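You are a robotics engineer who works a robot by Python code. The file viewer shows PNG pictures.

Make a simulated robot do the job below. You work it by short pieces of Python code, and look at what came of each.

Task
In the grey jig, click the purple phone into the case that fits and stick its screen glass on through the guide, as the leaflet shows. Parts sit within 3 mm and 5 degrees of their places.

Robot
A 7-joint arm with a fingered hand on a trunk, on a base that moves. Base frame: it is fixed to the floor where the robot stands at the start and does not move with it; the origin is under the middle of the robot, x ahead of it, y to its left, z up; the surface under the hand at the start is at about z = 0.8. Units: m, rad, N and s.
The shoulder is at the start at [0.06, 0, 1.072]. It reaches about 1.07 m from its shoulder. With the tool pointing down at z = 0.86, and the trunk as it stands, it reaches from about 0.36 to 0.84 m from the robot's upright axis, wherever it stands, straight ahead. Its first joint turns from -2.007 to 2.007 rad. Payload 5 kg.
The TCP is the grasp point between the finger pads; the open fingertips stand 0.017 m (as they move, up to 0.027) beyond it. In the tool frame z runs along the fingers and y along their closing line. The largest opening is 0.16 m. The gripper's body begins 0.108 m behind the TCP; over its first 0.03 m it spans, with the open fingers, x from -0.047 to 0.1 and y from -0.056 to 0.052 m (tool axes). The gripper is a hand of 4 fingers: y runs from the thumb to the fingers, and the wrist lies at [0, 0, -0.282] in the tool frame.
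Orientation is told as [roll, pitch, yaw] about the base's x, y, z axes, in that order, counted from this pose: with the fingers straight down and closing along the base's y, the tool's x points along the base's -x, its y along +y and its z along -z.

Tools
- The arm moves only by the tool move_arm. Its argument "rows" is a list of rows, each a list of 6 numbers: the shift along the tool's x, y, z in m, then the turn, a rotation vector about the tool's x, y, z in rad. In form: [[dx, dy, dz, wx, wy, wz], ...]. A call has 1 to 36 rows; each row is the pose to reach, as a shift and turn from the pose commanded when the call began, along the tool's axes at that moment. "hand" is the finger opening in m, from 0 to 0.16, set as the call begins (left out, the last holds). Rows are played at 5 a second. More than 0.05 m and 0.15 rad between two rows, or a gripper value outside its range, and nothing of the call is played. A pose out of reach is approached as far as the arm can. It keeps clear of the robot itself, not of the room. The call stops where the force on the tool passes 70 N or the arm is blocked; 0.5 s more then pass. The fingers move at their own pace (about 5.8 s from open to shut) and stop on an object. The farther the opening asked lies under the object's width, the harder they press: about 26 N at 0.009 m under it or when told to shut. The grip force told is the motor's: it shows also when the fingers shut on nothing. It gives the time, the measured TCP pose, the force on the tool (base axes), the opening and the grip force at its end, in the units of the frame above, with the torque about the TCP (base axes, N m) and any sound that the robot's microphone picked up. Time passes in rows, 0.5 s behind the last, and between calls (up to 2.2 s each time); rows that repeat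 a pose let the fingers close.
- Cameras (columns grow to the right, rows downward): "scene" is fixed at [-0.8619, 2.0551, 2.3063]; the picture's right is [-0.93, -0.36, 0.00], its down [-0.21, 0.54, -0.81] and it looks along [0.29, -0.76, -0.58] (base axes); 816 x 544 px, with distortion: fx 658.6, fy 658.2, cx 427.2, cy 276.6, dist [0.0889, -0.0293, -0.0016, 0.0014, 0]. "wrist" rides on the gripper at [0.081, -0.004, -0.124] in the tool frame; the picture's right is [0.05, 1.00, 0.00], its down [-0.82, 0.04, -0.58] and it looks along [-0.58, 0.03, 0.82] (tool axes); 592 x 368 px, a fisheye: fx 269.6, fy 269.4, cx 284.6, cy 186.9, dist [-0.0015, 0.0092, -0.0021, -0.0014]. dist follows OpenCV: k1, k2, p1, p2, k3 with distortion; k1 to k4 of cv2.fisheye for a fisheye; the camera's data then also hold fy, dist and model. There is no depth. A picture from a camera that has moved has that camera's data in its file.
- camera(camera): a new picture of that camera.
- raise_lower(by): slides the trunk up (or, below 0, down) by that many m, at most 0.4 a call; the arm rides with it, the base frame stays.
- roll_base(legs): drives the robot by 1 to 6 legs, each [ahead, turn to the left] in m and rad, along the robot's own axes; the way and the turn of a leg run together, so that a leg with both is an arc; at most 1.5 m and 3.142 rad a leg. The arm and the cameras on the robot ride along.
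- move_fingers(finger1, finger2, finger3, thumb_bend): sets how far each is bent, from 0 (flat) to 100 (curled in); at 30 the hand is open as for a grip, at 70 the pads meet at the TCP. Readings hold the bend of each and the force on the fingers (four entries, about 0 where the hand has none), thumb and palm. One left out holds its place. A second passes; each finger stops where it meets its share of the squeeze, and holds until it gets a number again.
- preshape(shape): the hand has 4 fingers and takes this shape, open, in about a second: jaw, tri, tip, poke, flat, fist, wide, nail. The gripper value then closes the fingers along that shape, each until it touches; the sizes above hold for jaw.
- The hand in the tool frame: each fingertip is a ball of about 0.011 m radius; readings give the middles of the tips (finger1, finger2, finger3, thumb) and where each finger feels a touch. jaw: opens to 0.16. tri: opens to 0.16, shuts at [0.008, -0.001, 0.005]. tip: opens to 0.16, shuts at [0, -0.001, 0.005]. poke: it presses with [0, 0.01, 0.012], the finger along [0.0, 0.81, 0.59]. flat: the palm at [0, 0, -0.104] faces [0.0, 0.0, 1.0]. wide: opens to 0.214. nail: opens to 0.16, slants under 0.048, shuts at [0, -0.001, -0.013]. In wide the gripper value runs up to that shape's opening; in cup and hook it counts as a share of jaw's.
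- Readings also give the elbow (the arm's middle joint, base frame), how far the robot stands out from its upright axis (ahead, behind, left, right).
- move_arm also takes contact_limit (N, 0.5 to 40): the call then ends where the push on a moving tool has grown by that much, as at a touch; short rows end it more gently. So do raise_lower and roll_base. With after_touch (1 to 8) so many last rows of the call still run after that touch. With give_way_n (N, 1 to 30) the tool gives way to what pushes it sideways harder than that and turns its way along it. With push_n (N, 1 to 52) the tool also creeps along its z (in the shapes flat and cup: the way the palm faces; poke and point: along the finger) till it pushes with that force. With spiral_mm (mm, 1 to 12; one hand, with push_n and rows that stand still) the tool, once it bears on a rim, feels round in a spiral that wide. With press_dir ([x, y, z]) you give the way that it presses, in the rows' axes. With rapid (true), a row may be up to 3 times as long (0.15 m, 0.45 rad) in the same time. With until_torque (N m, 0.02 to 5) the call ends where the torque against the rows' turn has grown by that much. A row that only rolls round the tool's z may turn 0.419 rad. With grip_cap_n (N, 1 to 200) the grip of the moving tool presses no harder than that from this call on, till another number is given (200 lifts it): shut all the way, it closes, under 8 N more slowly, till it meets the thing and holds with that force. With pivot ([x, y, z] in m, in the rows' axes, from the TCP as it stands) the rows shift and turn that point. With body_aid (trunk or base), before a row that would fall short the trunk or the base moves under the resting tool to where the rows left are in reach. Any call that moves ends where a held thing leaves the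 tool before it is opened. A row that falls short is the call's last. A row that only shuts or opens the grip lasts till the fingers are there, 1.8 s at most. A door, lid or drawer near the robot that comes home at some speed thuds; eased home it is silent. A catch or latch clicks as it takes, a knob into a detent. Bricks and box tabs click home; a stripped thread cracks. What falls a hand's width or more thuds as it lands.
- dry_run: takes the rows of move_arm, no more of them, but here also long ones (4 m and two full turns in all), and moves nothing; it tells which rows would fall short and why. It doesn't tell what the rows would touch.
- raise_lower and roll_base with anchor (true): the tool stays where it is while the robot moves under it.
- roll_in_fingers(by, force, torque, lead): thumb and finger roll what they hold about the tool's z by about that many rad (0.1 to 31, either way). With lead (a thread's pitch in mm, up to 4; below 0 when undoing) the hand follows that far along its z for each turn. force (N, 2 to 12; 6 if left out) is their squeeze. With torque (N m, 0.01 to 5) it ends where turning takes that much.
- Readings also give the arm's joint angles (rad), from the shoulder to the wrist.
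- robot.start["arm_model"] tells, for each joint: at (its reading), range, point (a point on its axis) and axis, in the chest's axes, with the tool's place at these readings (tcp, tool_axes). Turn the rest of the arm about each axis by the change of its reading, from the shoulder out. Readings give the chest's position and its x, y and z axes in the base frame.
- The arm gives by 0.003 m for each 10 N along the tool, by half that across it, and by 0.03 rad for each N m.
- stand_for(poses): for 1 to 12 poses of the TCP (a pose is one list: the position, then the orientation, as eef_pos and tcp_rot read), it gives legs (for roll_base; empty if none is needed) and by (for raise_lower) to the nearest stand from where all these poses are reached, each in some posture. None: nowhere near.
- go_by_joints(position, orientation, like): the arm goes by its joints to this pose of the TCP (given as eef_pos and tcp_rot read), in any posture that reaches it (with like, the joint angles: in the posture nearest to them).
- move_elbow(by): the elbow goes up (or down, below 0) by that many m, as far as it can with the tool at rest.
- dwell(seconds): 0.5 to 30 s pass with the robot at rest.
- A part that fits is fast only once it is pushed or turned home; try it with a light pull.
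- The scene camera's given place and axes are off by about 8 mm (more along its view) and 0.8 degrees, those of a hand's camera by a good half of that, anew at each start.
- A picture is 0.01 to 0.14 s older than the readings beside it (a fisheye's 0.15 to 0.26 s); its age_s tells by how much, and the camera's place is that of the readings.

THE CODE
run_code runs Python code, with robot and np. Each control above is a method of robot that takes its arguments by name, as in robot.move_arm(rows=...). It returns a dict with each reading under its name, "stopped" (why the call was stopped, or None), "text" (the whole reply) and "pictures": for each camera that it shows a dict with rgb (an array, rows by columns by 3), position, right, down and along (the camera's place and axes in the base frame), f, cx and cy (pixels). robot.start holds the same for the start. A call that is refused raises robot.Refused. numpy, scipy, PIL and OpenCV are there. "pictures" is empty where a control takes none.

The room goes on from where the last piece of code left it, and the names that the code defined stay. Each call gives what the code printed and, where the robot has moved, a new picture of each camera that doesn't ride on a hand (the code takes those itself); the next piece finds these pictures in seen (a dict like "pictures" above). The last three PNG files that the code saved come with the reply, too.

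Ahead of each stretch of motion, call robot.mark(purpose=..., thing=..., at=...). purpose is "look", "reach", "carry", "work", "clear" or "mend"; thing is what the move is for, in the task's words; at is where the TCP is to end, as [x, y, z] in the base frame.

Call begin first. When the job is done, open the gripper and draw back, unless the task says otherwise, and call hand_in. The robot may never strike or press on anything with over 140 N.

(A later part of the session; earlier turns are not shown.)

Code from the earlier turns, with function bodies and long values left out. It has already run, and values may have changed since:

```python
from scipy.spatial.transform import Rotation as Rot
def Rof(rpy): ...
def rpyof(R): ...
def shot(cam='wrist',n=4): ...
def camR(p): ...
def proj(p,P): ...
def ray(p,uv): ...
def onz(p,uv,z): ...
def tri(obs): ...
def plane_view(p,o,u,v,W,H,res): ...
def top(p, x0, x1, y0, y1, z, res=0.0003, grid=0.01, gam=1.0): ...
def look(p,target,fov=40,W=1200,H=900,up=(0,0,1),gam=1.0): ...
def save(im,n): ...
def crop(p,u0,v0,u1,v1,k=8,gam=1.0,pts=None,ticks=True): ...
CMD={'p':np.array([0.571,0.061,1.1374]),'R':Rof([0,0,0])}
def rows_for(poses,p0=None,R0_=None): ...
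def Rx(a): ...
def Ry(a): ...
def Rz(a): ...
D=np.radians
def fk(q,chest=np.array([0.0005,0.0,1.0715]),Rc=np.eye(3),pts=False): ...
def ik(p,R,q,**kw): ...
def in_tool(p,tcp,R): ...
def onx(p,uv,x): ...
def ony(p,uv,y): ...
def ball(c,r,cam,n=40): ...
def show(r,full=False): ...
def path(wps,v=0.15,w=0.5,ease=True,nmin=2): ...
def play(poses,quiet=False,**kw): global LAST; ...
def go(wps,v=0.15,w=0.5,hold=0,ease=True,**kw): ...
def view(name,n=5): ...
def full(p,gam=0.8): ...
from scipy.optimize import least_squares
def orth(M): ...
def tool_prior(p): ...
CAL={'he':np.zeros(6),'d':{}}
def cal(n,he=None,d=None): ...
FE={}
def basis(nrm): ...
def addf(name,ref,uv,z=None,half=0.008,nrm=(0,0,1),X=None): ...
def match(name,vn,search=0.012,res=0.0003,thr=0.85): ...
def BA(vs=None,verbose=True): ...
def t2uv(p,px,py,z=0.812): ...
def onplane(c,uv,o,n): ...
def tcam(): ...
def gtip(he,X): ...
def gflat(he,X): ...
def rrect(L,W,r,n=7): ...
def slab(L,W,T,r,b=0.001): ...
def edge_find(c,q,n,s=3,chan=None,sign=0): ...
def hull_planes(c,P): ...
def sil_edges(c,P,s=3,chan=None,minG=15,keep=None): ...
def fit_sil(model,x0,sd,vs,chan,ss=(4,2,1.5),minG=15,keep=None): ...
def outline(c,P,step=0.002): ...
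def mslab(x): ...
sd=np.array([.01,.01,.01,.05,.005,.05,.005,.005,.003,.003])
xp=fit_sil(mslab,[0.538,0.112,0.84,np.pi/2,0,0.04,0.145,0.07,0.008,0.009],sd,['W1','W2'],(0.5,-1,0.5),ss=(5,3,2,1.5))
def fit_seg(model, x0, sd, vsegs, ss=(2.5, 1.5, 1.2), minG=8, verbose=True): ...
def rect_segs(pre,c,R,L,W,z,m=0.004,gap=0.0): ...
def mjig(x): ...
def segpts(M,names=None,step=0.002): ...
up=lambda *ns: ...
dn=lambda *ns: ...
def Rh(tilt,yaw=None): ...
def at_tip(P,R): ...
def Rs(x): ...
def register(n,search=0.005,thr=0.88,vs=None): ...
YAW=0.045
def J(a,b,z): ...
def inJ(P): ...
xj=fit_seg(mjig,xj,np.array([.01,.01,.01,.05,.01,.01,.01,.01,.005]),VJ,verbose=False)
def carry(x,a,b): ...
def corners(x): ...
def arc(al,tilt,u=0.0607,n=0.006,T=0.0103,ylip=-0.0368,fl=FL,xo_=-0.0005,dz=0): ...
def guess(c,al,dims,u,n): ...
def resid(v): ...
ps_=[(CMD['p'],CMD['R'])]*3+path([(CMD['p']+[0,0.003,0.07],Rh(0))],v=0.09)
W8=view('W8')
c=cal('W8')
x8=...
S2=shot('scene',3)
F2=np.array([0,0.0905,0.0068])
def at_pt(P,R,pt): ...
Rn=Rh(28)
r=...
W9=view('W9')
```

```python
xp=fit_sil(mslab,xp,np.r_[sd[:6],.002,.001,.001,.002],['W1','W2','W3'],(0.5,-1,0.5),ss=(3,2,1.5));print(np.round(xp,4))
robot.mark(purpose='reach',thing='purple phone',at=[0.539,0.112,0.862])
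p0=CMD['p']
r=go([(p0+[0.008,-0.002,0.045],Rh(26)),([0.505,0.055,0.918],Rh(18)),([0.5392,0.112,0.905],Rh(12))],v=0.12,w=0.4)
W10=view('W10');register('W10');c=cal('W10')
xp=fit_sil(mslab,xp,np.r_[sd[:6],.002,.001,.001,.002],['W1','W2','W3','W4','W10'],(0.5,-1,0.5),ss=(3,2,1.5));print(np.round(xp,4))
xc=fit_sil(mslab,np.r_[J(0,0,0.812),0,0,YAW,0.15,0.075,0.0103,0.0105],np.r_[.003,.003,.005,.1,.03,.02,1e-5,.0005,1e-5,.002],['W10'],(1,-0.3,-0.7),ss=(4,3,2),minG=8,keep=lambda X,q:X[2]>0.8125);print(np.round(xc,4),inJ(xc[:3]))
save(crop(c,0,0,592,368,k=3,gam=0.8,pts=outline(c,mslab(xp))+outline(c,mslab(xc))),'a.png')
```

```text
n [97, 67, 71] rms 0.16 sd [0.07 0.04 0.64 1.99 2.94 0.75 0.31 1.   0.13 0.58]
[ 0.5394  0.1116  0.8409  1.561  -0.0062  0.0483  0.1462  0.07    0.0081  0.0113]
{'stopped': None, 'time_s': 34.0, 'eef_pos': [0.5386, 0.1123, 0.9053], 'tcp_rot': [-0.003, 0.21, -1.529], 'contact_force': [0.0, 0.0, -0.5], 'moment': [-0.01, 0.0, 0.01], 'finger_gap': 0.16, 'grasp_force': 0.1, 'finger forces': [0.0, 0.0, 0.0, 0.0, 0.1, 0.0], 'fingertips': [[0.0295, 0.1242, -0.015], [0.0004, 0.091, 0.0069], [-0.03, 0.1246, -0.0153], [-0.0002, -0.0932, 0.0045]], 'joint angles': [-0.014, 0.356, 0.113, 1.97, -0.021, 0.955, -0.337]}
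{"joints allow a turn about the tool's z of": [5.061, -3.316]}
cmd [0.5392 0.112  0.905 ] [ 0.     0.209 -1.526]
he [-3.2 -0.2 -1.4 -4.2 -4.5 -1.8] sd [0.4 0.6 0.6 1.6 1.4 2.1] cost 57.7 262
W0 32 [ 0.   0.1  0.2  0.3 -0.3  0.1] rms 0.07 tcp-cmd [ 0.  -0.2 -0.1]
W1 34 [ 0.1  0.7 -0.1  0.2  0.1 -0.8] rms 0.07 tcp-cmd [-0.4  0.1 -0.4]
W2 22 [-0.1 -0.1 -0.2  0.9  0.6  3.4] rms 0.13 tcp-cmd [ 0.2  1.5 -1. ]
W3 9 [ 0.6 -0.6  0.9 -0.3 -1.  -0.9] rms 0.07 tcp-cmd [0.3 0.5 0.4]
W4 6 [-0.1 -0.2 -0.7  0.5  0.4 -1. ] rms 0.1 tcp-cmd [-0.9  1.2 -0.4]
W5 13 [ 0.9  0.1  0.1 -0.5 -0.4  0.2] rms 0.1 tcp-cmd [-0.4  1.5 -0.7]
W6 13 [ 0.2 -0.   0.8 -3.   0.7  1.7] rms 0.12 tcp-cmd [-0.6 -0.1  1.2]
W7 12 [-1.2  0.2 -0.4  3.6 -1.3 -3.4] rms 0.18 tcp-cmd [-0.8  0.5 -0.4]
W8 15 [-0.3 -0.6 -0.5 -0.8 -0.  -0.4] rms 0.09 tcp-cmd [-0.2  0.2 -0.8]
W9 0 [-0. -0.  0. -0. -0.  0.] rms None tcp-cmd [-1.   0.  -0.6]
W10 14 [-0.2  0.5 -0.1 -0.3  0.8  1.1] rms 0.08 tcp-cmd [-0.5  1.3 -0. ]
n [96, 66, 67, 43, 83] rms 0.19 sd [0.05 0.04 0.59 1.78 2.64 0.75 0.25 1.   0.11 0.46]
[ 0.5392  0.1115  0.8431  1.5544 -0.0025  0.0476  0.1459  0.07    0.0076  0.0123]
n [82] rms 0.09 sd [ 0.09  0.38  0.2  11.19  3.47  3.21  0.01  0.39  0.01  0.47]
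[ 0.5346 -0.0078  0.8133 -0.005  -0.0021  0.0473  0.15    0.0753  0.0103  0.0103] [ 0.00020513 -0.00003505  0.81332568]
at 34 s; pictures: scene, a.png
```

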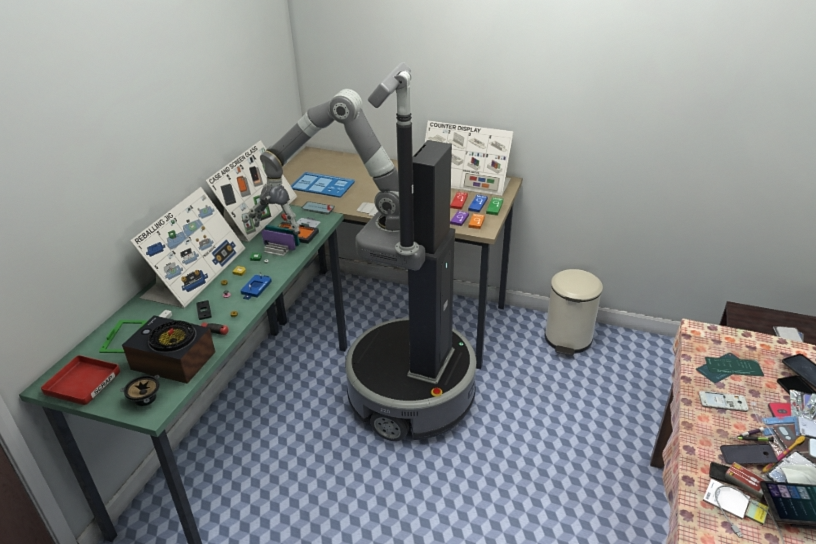

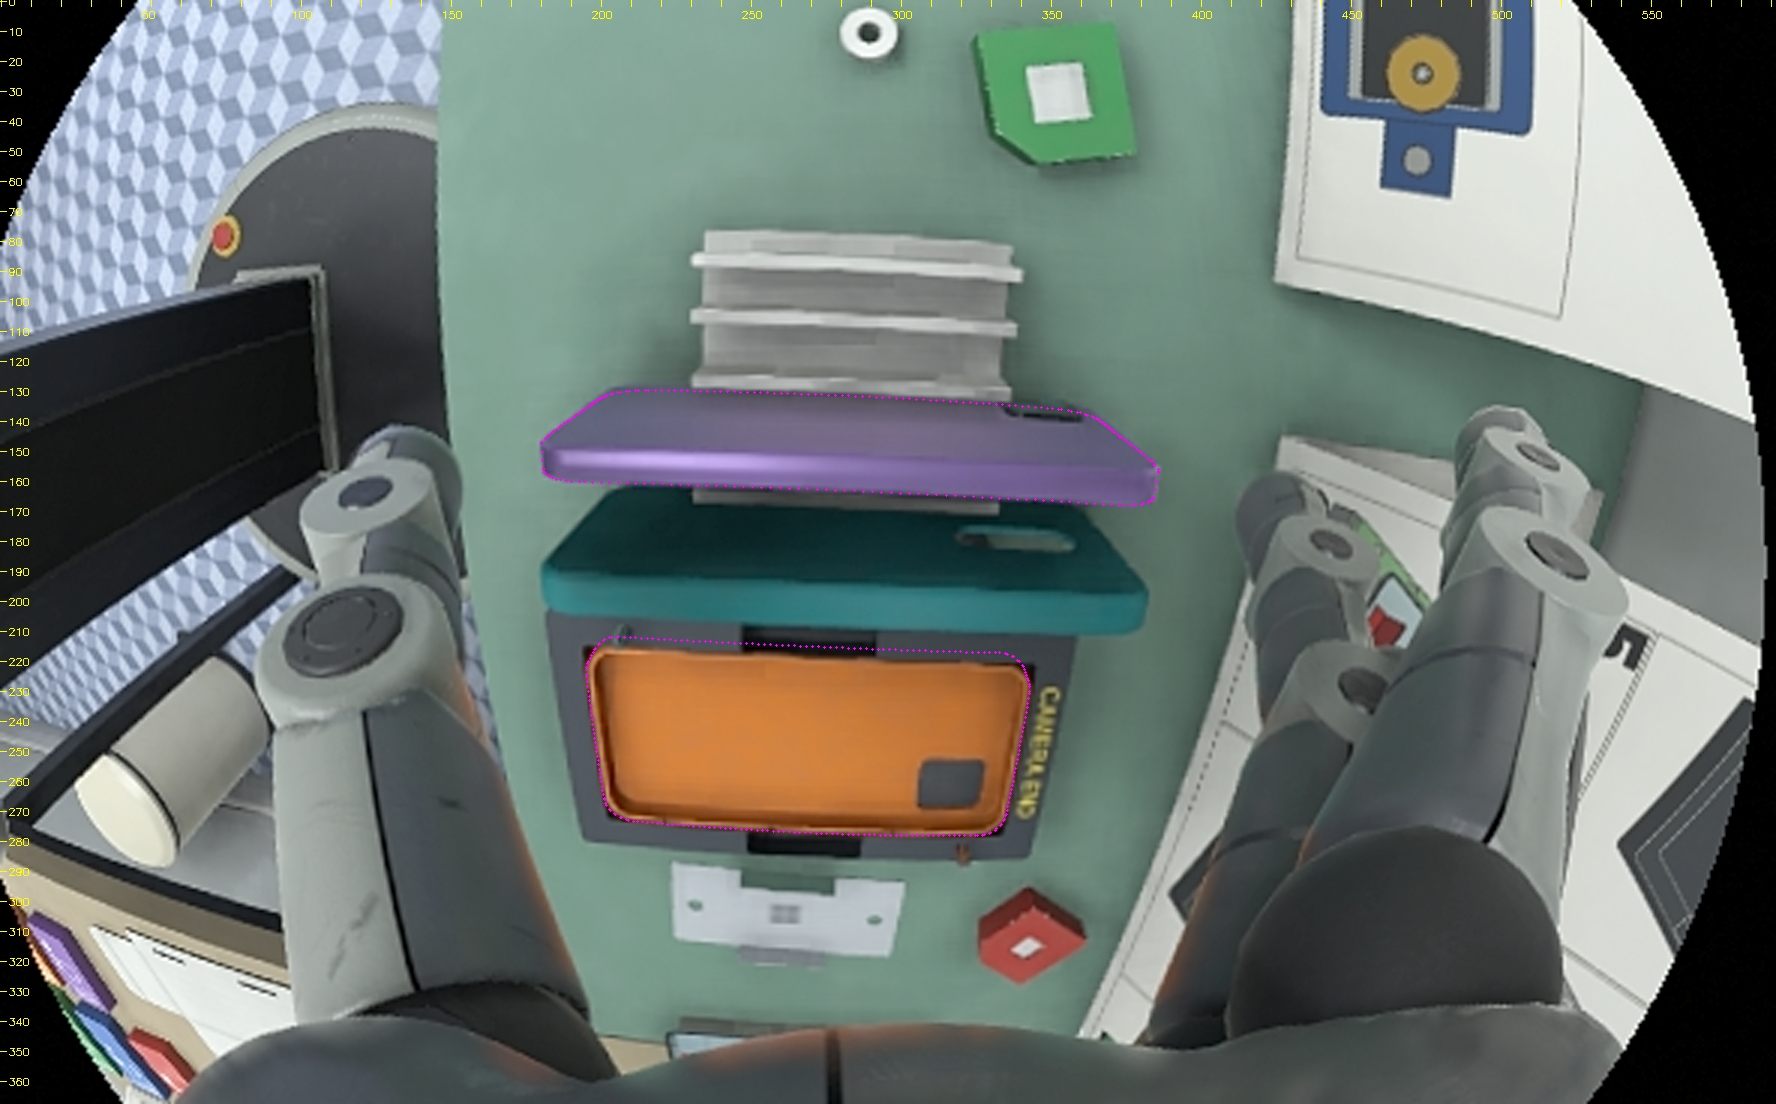

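```python
r=go([([0.5396,0.1107,0.861],Rh(12,0.047))],v=0.05,contact_limit=6)
if not r['stopped']:
    r=play([(CMD['p'],CMD['R'])]*4,hand=0.135,grip_cap_n=11)
W11=view('W11');register('W11');c=cal('W11')
x11=fit_sil(mslab,np.r_[xp[:6],0.146,0.071,0.008,0.010],np.r_[.003,.002,.003,.03,.005,.02,1e-5,.0005,.001,.002],['W11'],(0.5,-1,0.5),ss=(4,3,2),minG=8);print(np.round(x11,4),Rs(x11).T@(c['tcp']-x11[:3]))
save(crop(c,0,0,592,368,k=3,gam=0.8,pts=outline(c,mslab(x11))),'a.png')
save(crop(W9,280,130,470,300,k=7,gam=0.7),'b.png')
```

```text
{'stopped': None, 'time_s': 36.4, 'eef_pos': [0.5406, 0.1111, 0.8605], 'tcp_rot': [-0.003, 0.21, -1.527], 'contact_force': [-0.9, -0.2, -0.3], 'moment': [0.02, 0.03, -0.01], 'finger_gap': 0.16, 'grasp_force': 0.0, 'finger forces': [0.1, 0.0, 0.1, 0.0, 0.0, 0.1], 'fingertips': [[0.0295, 0.1242, -0.015], [0.0004, 0.091, 0.0069], [-0.03, 0.1246, -0.0153], [-0.0002, -0.0932, 0.0045]], 'joint angles': [-0.007, 0.435, 0.117, 1.991, 0.024, 0.84, -0.335]}
{"joints allow a turn about the tool's z of": [5.061, -3.491]}
cmd [0.5396 0.1107 0.861 ] [ 0.     0.209 -1.524]
{'stopped': None, 'time_s': 38.1, 'eef_pos': [0.5406, 0.1112, 0.8603], 'tcp_rot': [-0.003, 0.21, -1.527], 'contact_force': [1.0, 0.2, 0.1], 'moment': [0.02, 0.01, 0.02], 'finger_gap': 0.1458, 'grasp_force': 10.9, 'finger forces': [0.1, 9.4, 0.0, 0.0, 9.4, 0.0], 'fingertips': [[0.0295, 0.0983, 0.002], [0.0, 0.0814, 0.0065], [-0.0299, 0.0996, 0.0028], [0.0004, -0.0844, 0.0056]], 'joint angles': [-0.007, 0.435, 0.117, 1.991, 0.024, 0.838, -0.333]}
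{'mean force': [0.17, 0.05, 0.13], 'touch': [None, [0.0, 0.0725, 0.0023], None, [0.0, -0.0725, -0.0018]], "joints allow a turn about the tool's z of": [5.061, -3.491]}
cmd [0.5396 0.1107 0.861 ] [ 0.     0.209 -1.524]
he [-3.2 -0.1 -1.4 -4.1 -4.4 -1.8] sd [0.4 0.5 0.6 1.6 1.4 2. ] cost 58.9 282
W0 32 [ 0.   0.1  0.2  0.4 -0.4  0.1] rms 0.07 tcp-cmd [ 0.  -0.2 -0.1]
W1 34 [ 0.1  0.7 -0.1  0.2  0.1 -0.8] rms 0.07 tcp-cmd [-0.4  0.1 -0.4]
W2 22 [-0.1 -0.1 -0.2  0.8  0.6  3.4] rms 0.13 tcp-cmd [ 0.2  1.5 -1. ]
W3 9 [ 0.6 -0.6  1.  -0.3 -1.  -0.9] rms 0.08 tcp-cmd [0.2 0.6 0.4]
W4 6 [-0.1 -0.1 -0.7  0.5  0.4 -0.9] rms 0.1 tcp-cmd [-0.9  1.2 -0.4]
W5 13 [ 0.9  0.1  0.1 -0.5 -0.4  0.2] rms 0.1 tcp-cmd [-0.4  1.5 -0.7]
W6 13 [ 0.2  0.   0.8 -3.   0.7  1.7] rms 0.12 tcp-cmd [-0.7 -0.1  1.2]
W7 12 [-1.2  0.3 -0.4  3.6 -1.4 -3.4] rms 0.18 tcp-cmd [-0.8  0.5 -0.4]
W8 15 [-0.3 -0.6 -0.5 -0.8 -0.  -0.4] rms 0.09 tcp-cmd [-0.2  0.2 -0.8]
W9 0 [ 0. -0.  0.  0. -0.  0.] rms None tcp-cmd [-1.   0.  -0.6]
W10 14 [-0.2  0.6 -0.  -0.3  0.7  1.1] rms 0.08 tcp-cmd [-0.5  1.3 -0. ]
W11 10 [ 0.2 -0.4 -0.1  0.1  0.1 -0. ] rms 0.06 tcp-cmd [ 0.9  0.3 -0.7]
n [113] rms 0.14 sd [0.17 0.21 0.63 4.69 3.21 1.31 0.01 0.48 0.44 0.57]
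[0.5408 0.1113 0.8404 1.577  0.0014 0.0551 0.146  0.0711 0.0085 0.0104] [-0.00042698  0.01993562  0.00014114]
at 38 s; pictures: scene, a.png, b.png
```

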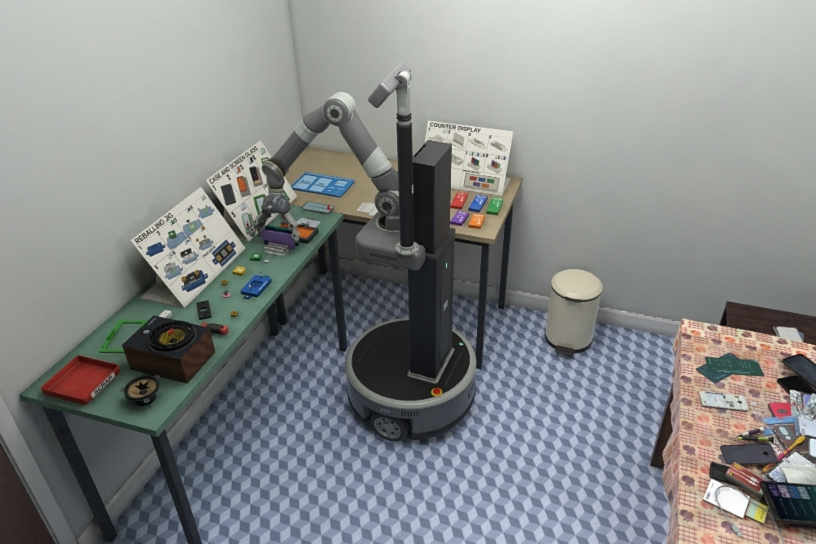

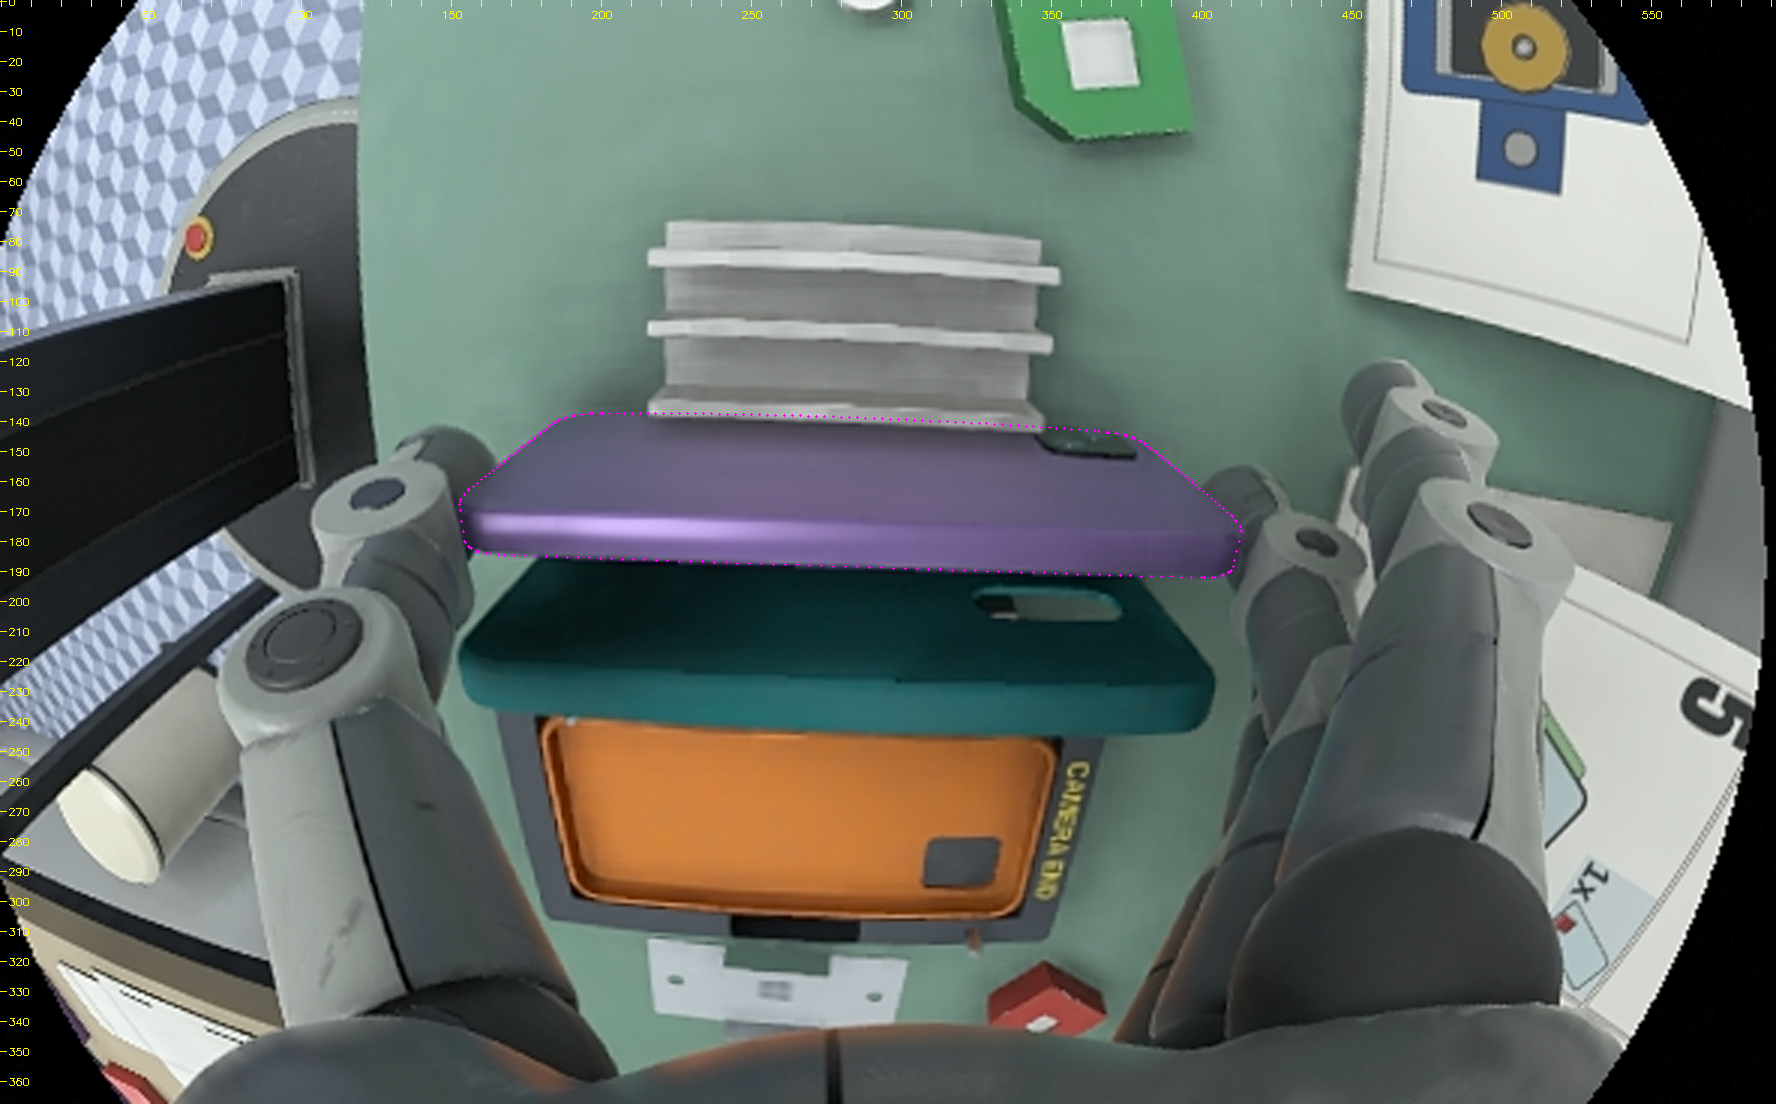

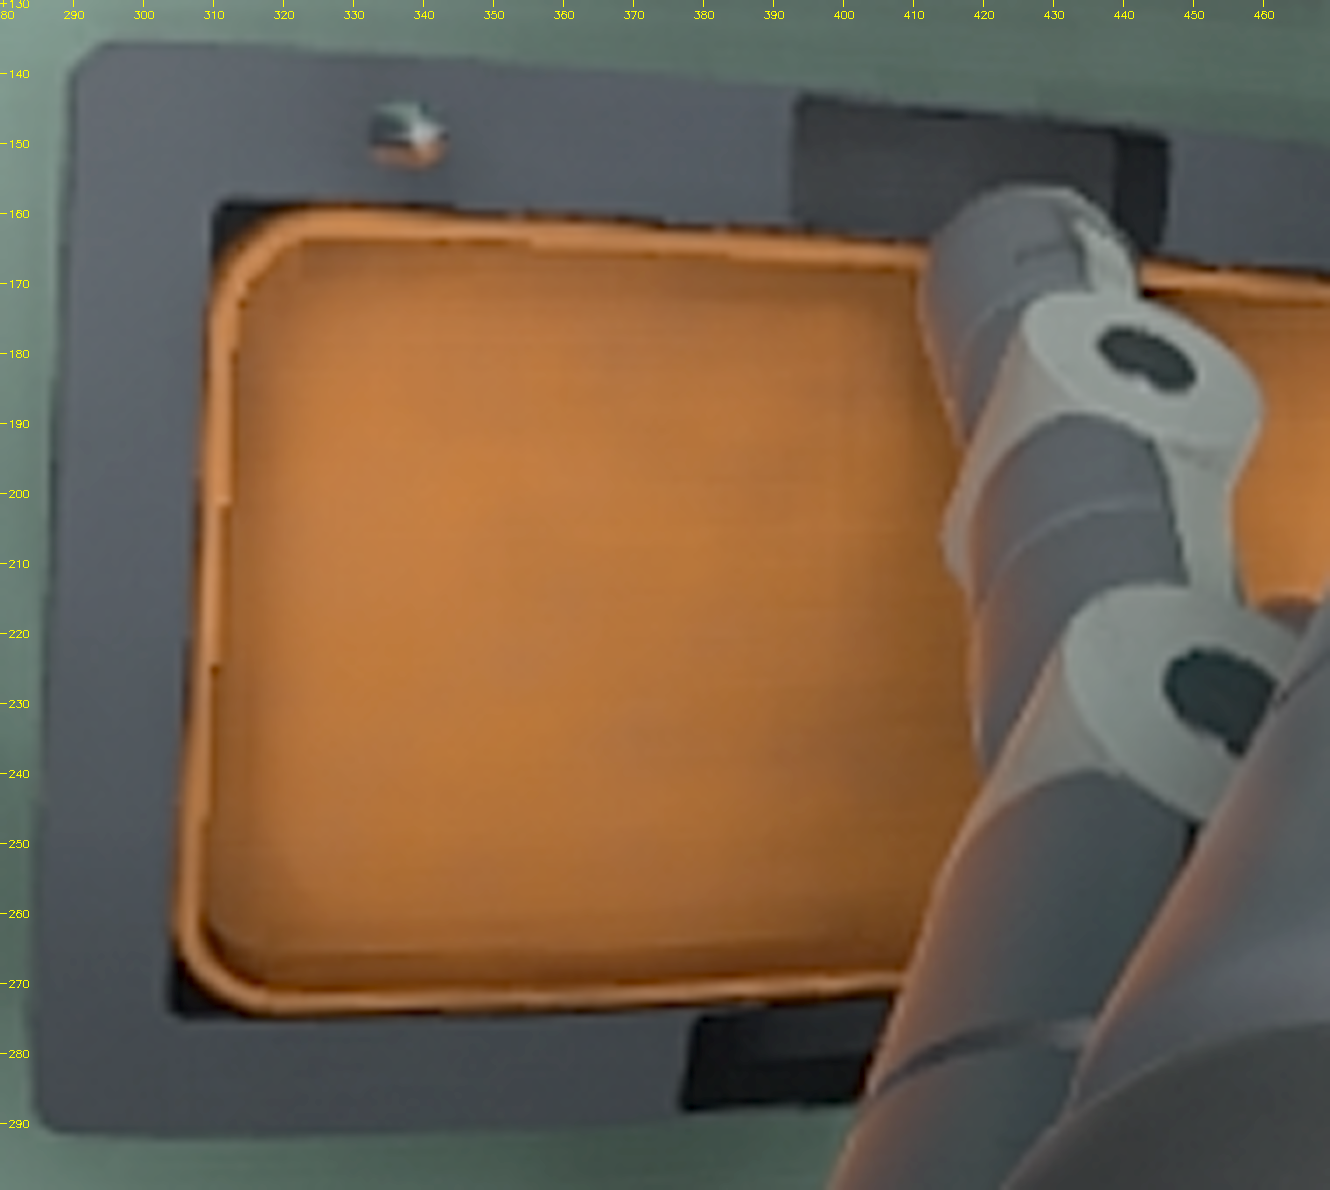

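```python
robot.mark(purpose='carry',thing='purple phone',at=[0.534,0.010,0.835])
p0=CMD['p'];a0,b0,_=inJ(p0)
r=go([(p0+[0,0,0.04],Rh(12,0.047)),(J(a0,b0-0.001,0.955),Rh(11)),(J(a0/2,0.06,0.964),Rh(1)),(J(0,0.0,0.925),Rh(-8)),(J(0,-0.009,0.881),Rh(-10))],v=0.08,w=0.3)
W12=view('W12');W12['loaded']=True
def quick(n,search=0.005):
    for k in FE:
        if FE[k]['ref']!=n and k!='L13': match(k,n,search,thr=0.9)
    ks=[k for k in FE if n in FE[k]['obs'] and len(FE[k]['obs'])>=3];X=np.array([FE[k]['X'] for k in ks]);O=np.array([FE[k]['obs'][n] for k in ks])
    def res(d):
        e=((proj(cal(n,None,d),X)-O)/0.2).ravel() if ks else np.zeros(0)
        return np.r_[d[:3]/0.0007,d[3:]/0.0017,np.sign(e)*np.sqrt(4*np.log1p(e*e/4))]
    s=least_squares(res,np.zeros(6),x_scale=0.001);CAL['d'][n]=s.x;c=cal(n)
    print(n,len(ks),'d',np.round(s.x*1e3,1),'cost',round(s.cost,1),'tcp-cmd',np.round((c['tcp']-c['cmd']['p'])*1e3,1),np.round(Rot.from_matrix(c['R']@c['cmd']['R'].T).as_rotvec()*1e3,1));return c
c=quick('W12')
SP=np.r_[.003,.003,.003,.1,.02,.02,1e-5,.0003,.0003,.001]
x12=fit_sil(mslab,carry(x11,cal('W11'),c),SP,['W12'],(0.3,-1,0.7),ss=(5,3,2),minG=8);print(np.round(x12,4),np.degrees(x12[3]),Rs(x12).T@(c['tcp']-x12[:3]))
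corners(x12)
save(crop(c,0,0,592,368,k=3,gam=0.7,pts=outline(c,mslab(x12))),'a.png')
```

```text
{'stopped': None, 'time_s': 42.5, 'eef_pos': [0.535, -0.0159, 0.8809], 'tcp_rot': [0.003, -0.176, -1.523], 'contact_force': [0.5, 0.1, -2.0], 'moment': [-0.01, 0.02, 0.0], 'finger_gap': 0.1466, 'grasp_force': 10.9, 'finger forces': [0.0, 9.4, 0.1, 0.0, 9.5, 0.1], 'fingertips': [[0.0296, 0.0951, 0.0043], [0.0, 0.0814, 0.0065], [-0.03, 0.094, 0.0052], [0.0004, -0.0844, 0.0056]], 'joint angles': [-0.093, 0.367, -0.026, 2.023, -0.473, 0.895, -0.042]}
{'touch': [None, [-0.0005, 0.0723, 0.0026], None, [-0.0001, -0.073, -0.0003]], "joints allow a turn about the tool's z of": [4.887, -3.316]}
cmd [ 0.5348 -0.0167  0.881 ] [ 0.    -0.175 -1.526]
W12 5 d [-0.1 -0.9  0.5 -0.1  0.  -1.1] cost 1.6 tcp-cmd [-0.1  0.   0.5] [-0.2 -3.4  1.2]
n [103] rms 0.13 sd [0.36 0.29 0.35 3.53 5.73 5.71 0.01 0.3  0.28 0.63]
[ 0.5351 -0.0237  0.8629  1.2059  0.0016  0.0558  0.146   0.0711  0.0084  0.0099] 69.09296017629873 [-0.00012258  0.01989809  0.00011577]
botback [ 0.0001 -0.0247  0.8282]
botlip [ 0.0001 -0.0326  0.8312]
topback [-0.0001  0.0007  0.8946]
botF [ 0.0731 -0.0239  0.8281]
botN [-0.0729 -0.0255  0.8283]
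topF [0.0729 0.0015 0.8945]
topN [-0.0731 -0.0001  0.8948]
at 43 s; pictures: scene, a.png
```

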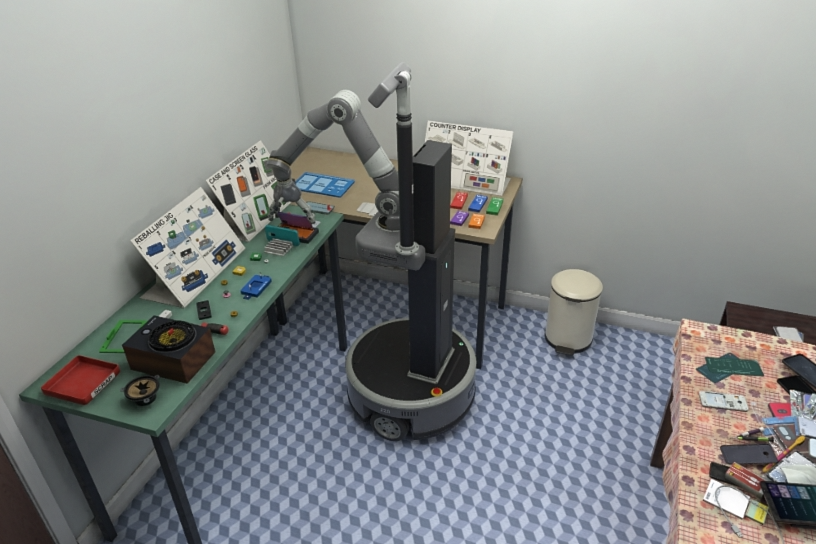

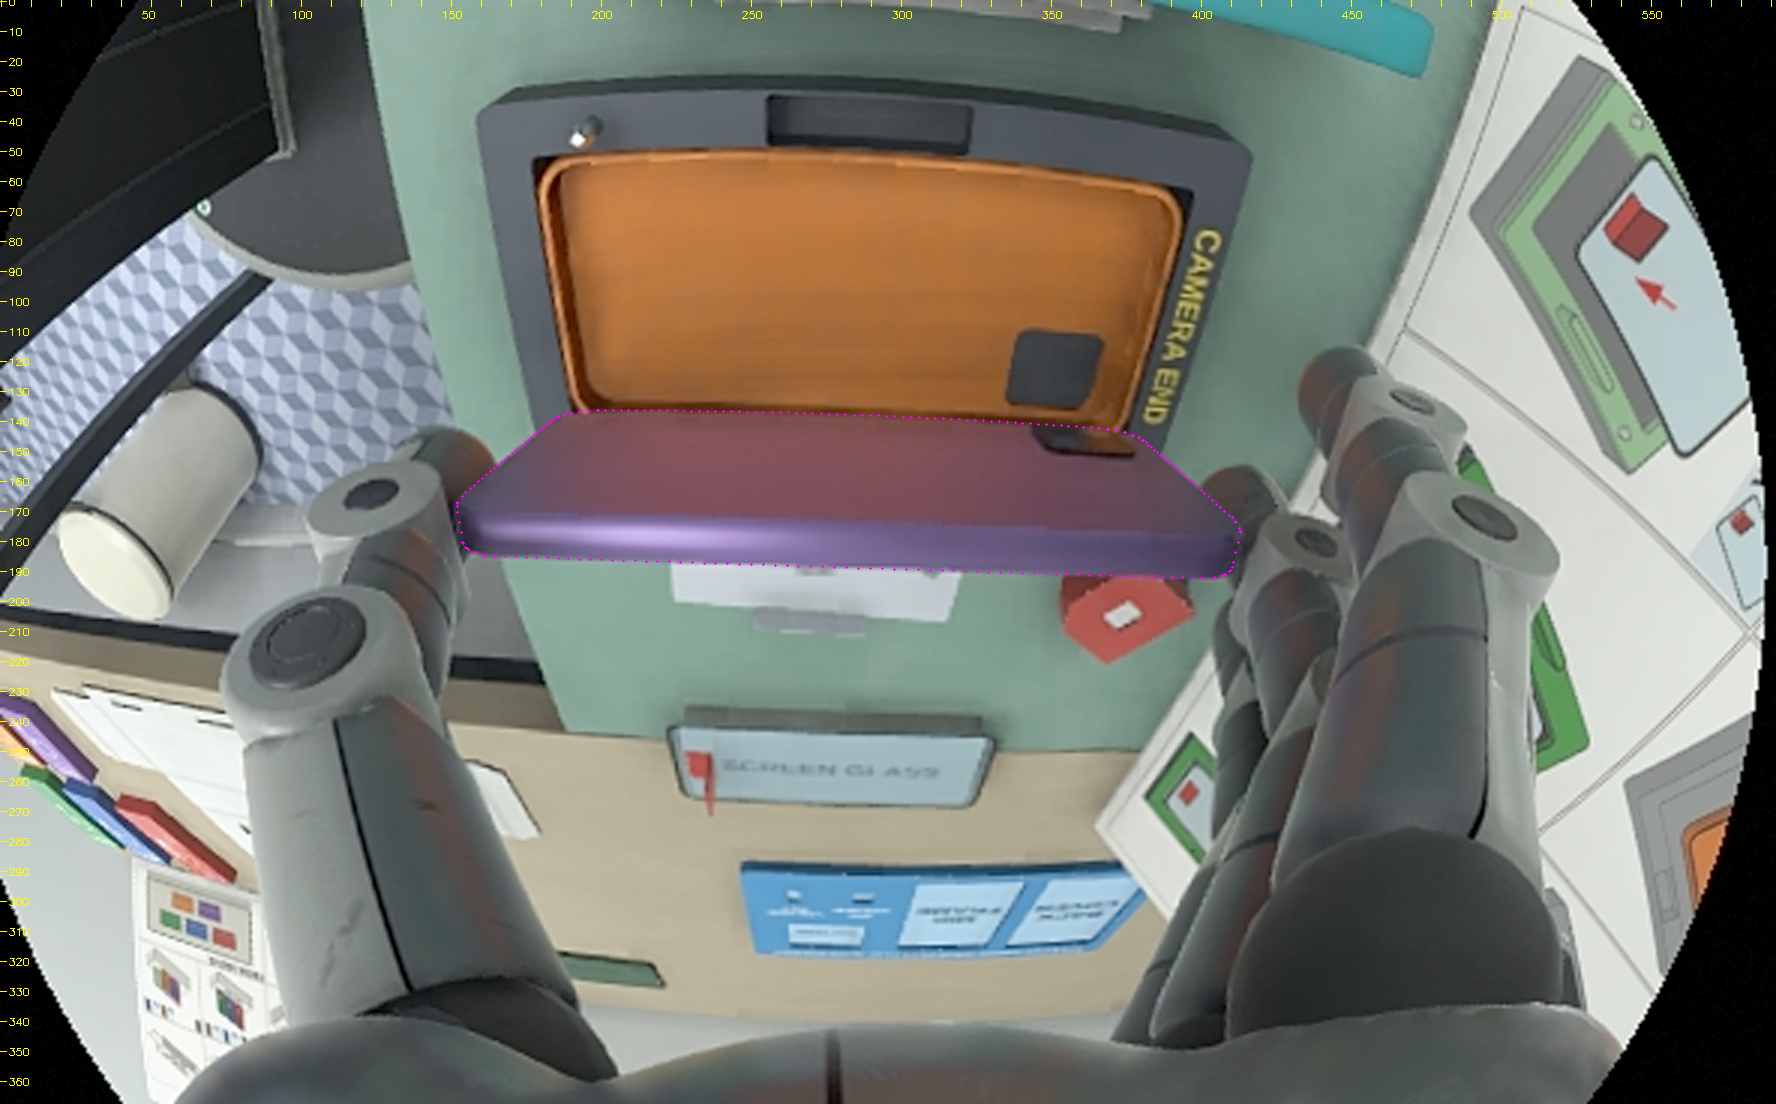

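```python
OR=(1,-0.3,-0.7)
def mcase(x): return rect_segs('c',x[:3],Rz(x[3]),x[4],x[5],0,m=0.011)
xr=fit_seg(mcase,[0.5346,-0.0078,0.8175,0.047,0.15,0.075],np.array([.003,.003,.0005,.02,.001,.0002]),{'W12':{k:(OR,-1) for k in('cF','cN','cL1','cL2')}});print(inJ(xr[:3]))
xr2=fit_seg(mcase,[0.5346,-0.0078,0.8175,0.047,0.15,0.075],np.array([.003,.003,.0005,.02,.001,.0005]),{v:{k:(OR,-1) for k in('cF','cN','cL1','cL2','cR1','cR2')} for v in['W10']});print(inJ(xr2[:3]))
save(crop(c,140,20,440,200,k=6,gam=0.6,pts=outline(c,mslab(x12))+segpts(mcase(xr))),'a.png')
```

```text
[('W12', 'cF', 20, 0.01), ('W12', 'cN', 21, -0.01), ('W12', 'cL1', 32, 0.03), ('W12', 'cL2', 31, -0.02)]
[ 0.5347 -0.0072  0.8175  0.0496  0.1499  0.075 ] sd [0.04 0.17 0.46 0.75 0.4  0.2 ]
[0.00030325 0.00051848 0.81746452]
[('W10', 'cF', 13, 0.0), ('W10', 'cN', 13, 0.01), ('W10', 'cL1', 21, 0.06), ('W10', 'cL2', 21, -0.04), ('W10', 'cR1', 18, 0.05), ('W10', 'cR2', 18, 0.06)]
[ 0.5346 -0.0074  0.818   0.0448  0.1501  0.0765] sd [0.07 0.34 0.45 1.22 0.32 0.18]
[0.00025108 0.00031054 0.8180136 ]
at 43 s; pictures: a.png
```

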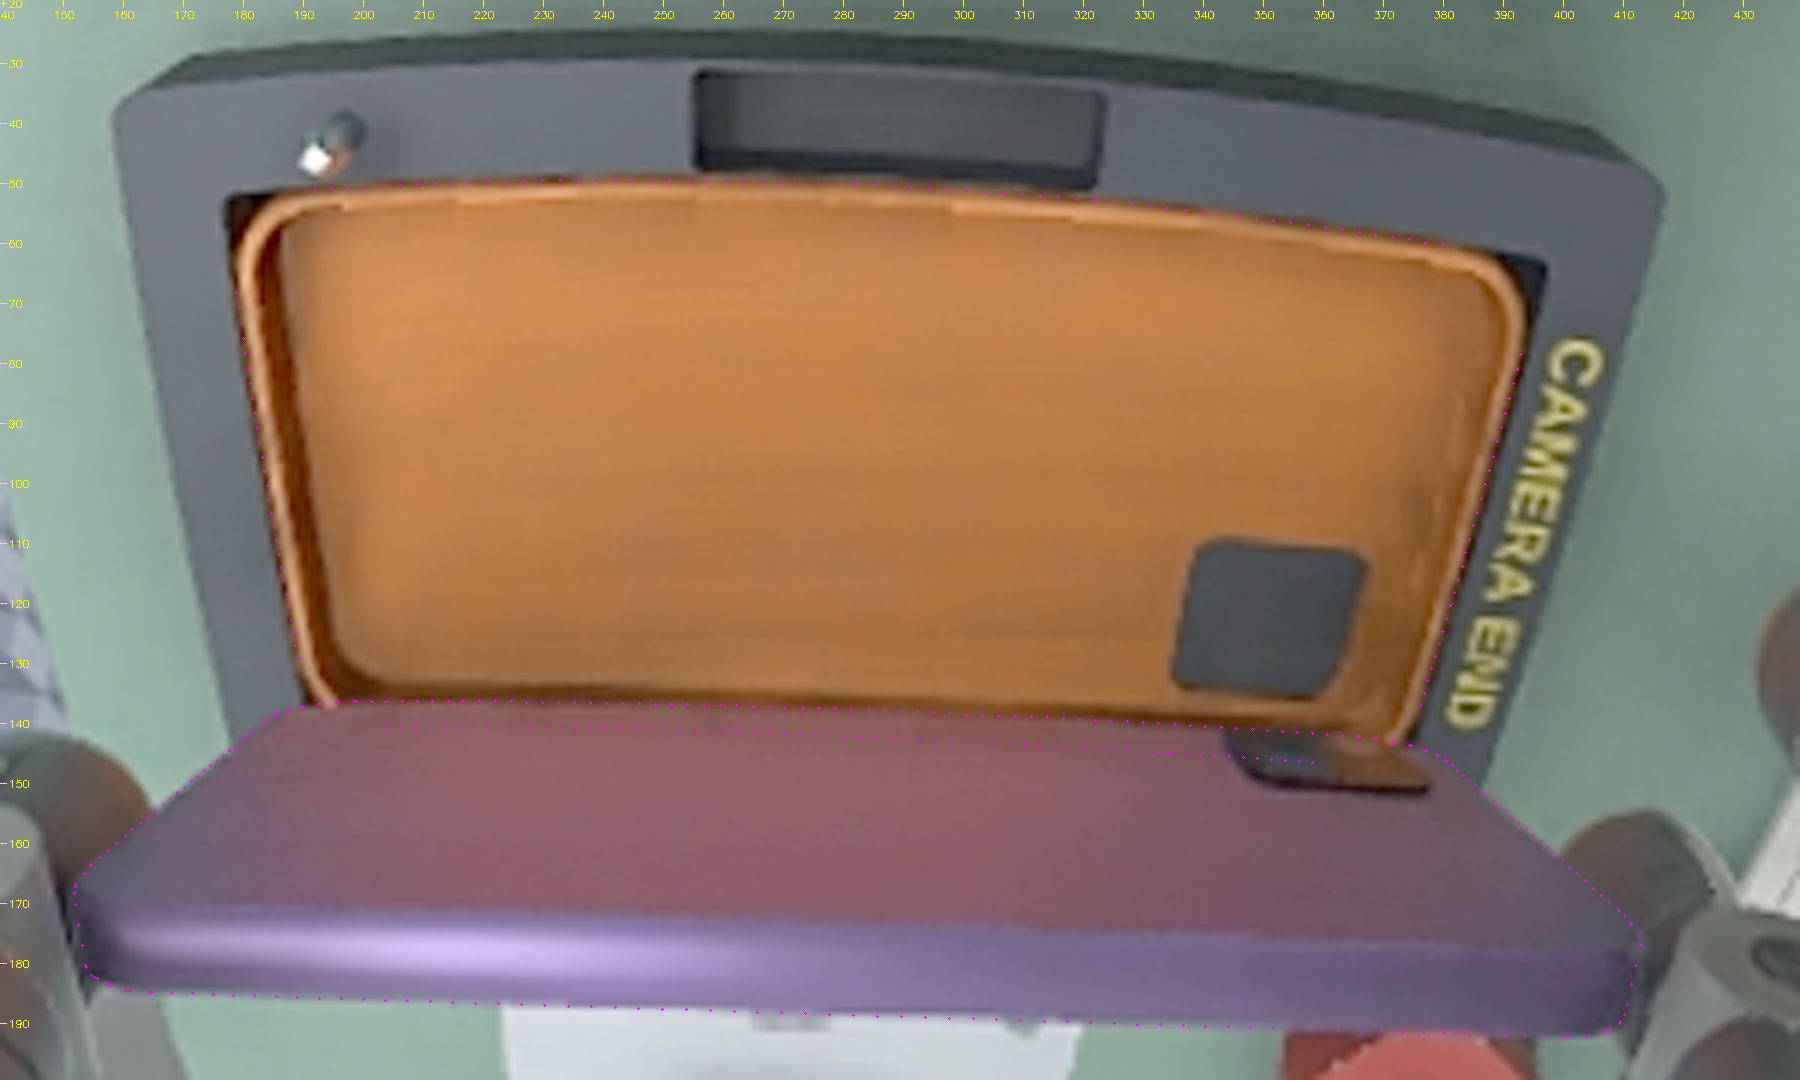

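```python
OFF=c['tcp']-CMD['p']
def arcp(al,tilt,ylip=-0.0337,dz=0,yaw=0.039,x=0.0001,fl=0.809,u=0.0555,n=0.0042):
    p,_=arc(al,tilt,u=u,n=n,T=0.0082,ylip=ylip,fl=fl,xo_=x,dz=dz);return p,Rh(tilt,yaw)
r=go([arcp(69,-10,-0.033,0.008),arcp(68,-10,-0.033),arcp(60,-8.5),arcp(52,-6),arcp(45,-4),arcp(39,-2)],v=0.02,w=0.2,contact_limit=9)
W13=view('W13');W13['loaded']=True;c=quick('W13')
x13=fit_sil(mslab,guess(c,39,x12[6:],0.0555,0.0042),SP,['W13'],None,ss=(4,3,2),minG=8);print(np.round(x13,4),np.degrees(x13[3]),Rs(x13).T@(c['tcp']-x13[:3]))
corners(x13)
save(crop(c,130,50,450,230,k=5,gam=0.6,pts=outline(c,mslab(x13))),'a.png')
```

```text
{'stopped': None, 'time_s': 45.9, 'eef_pos': [0.5331, 0.0048, 0.8478], 'tcp_rot': [0.0, -0.039, -1.534], 'contact_force': [0.3, -0.4, -0.4], 'moment': [-0.07, -0.07, -0.01], 'finger_gap': 0.1466, 'grasp_force': 10.6, 'finger forces': [0.0, 8.8, 0.1, 0.0, 8.6, 0.0], 'fingertips': [[0.0296, 0.0951, 0.0043], [0.0, 0.0814, 0.0065], [-0.03, 0.094, 0.0052], [-0.0009, -0.0829, 0.0059]], 'joint angles': [0.01, 0.421, 0.049, 2.037, -0.298, 0.796, -0.136]}
{'touch': [None, [0.0003, 0.0726, 0.0049], None, [0.0005, -0.0728, 0.0024]], "joints allow a turn about the tool's z of": [4.887, -3.316]}
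cmd [0.5341 0.0042 0.8467] [ 0.    -0.035 -1.532]
W13 12 d [ 0.  -0.7  0.1 -3.5  0.2  0.3] cost 7.4 tcp-cmd [-0.6  0.9 -0.1] [-6.1 -2.  -1.5]
n [92] rms 0.4 sd [0.12 0.32 0.41 2.49 5.28 4.69 0.01 0.29 0.22 0.63]
[ 0.5336 -0.009   0.8351  0.6938 -0.0258  0.0863  0.146   0.0711  0.0084  0.0094] 39.749227806190234 [ 0.00142524  0.0181088  -0.00014413]
botback [ 0.0009 -0.0258  0.8092]
botlip [ 0.0009 -0.0312  0.8156]
topback [-0.0026  0.0287  0.8546]
botF [ 0.0738 -0.0228  0.811 ]
botN [-0.0721 -0.0288  0.8073]
topF [0.0703 0.0317 0.8565]
topN [-0.0755  0.0257  0.8527]
at 46 s; pictures: scene, a.png
```

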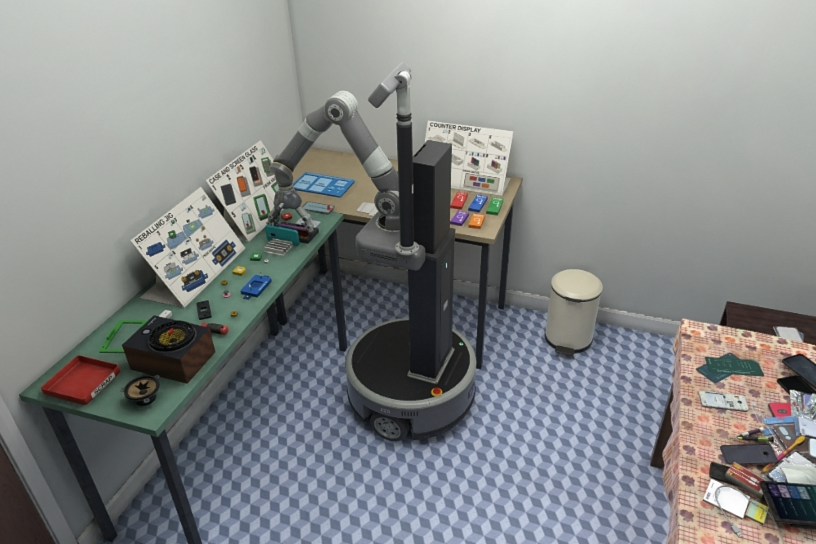

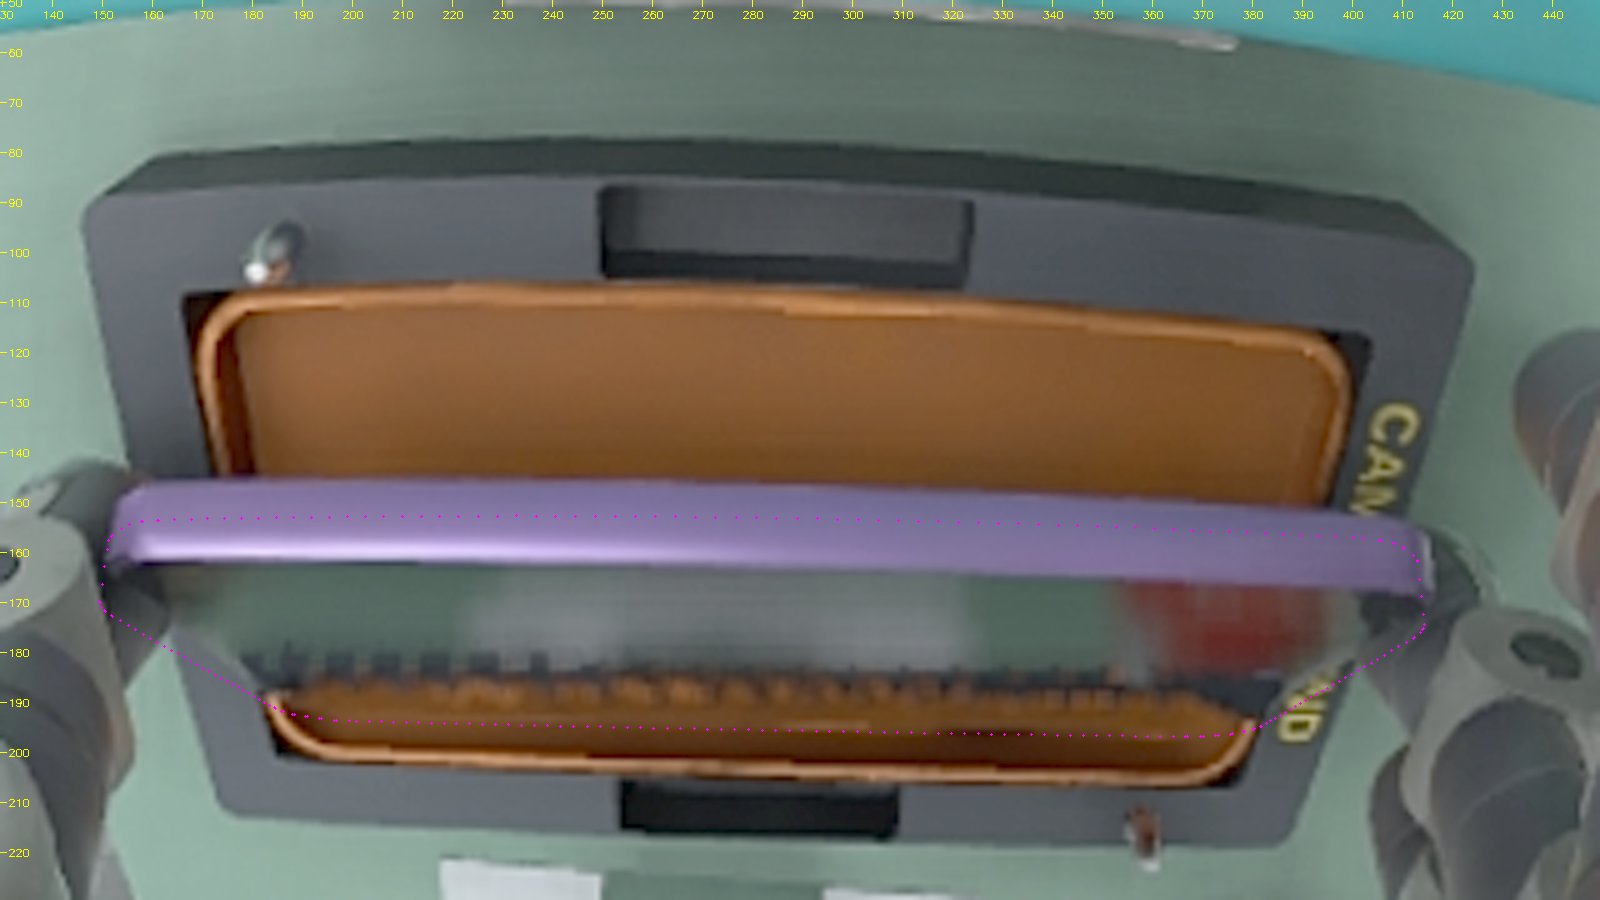

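```python
PU=(0.3,-1,0.7)
def mstrip(x):
    P=slab(*x[6:10],b=0.0006);P=P[P[:,1]>x[7]/2-x[9]-1e-4];return x[:3]+P@Rs(x).T
def mph(x):
    R=Rs(x);T=lambda a,b,z:x[:3]+R@np.array([a,b*x[7]/2,z*x[8]/2]);h=x[6]/2-0.012
    return {'back':(T(-h,1,-1),T(h,1,-1),-R[:,2]),'scr':(T(-h,1,1),T(h,1,1),R[:,2])}
print([np.round(inJ(onz(c,u,0.8175)),4) for u in[(184,190),(379.5,194.5)]])
g=guess(c,41,[0.146,0.071,0.008,0.010],0.0555,0.0082)
kp=lambda X,q:(q[1]<150+(q[0]-150)*0.025) or q[0]<154 or q[0]>413
x13=fit_sil(mstrip,g,np.r_[.003,.003,.003,.001,.005,.02,1e-5,1e-5,1e-5,1e-5],['W13'],PU,ss=(4,3,2),minG=5,keep=kp);print(np.round(x13,4),np.degrees(x13[3]),Rs(x13).T@(c['tcp']-x13[:3]))
corners(x13)
for t in(r['touch'][1],r['touch'][3],r['fingertips'][1],r['fingertips'][3]): print(np.round(Rs(x13).T@(c['tcp']+c['R']@np.array(t)-x13[:3]),4))
save(np.hstack([crop(c,130,130,230,215,k=9,gam=0.6,pts=outline(c,mslab(x13))+segpts(mph(x13))),crop(c,340,130,440,215,k=9,gam=0.6,pts=outline(c,mslab(x13))+segpts(mph(x13)))]),'a.png')
S2=shot('scene',3); save(crop(S2,255,195,340,255,k=14,gam=0.7),'b.png')
```

```text
[array([-0.0732, -0.0277,  0.8175]), array([ 0.0743, -0.0256,  0.8175])]
n [97] rms 0.16 sd [0.09 0.07 0.13 1.   4.93 2.84 0.01 0.01 0.01 0.01]
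[ 0.5345 -0.0057  0.8327  0.7155  0.0007  0.0585  0.146   0.071   0.008   0.01  ] 40.99630929464361 [-0.00029666  0.01721511  0.00343269]
botback [ 0.0005 -0.0221  0.8064]
botlip [ 0.0005 -0.0273  0.8124]
topback [-0.0002  0.0315  0.853 ]
botF [ 0.0734 -0.0211  0.8063]
botN [-0.0725 -0.0231  0.8065]
topF [0.0728 0.0325 0.8529]
topN [-0.0732  0.0305  0.853 ]
[0.0723 0.013  0.0008]
[-0.0731  0.017   0.0002]
[ 0.0811  0.0116 -0.    ]
[-0.0832  0.0137 -0.0015]
at 46 s; pictures: a.png, b.png
```

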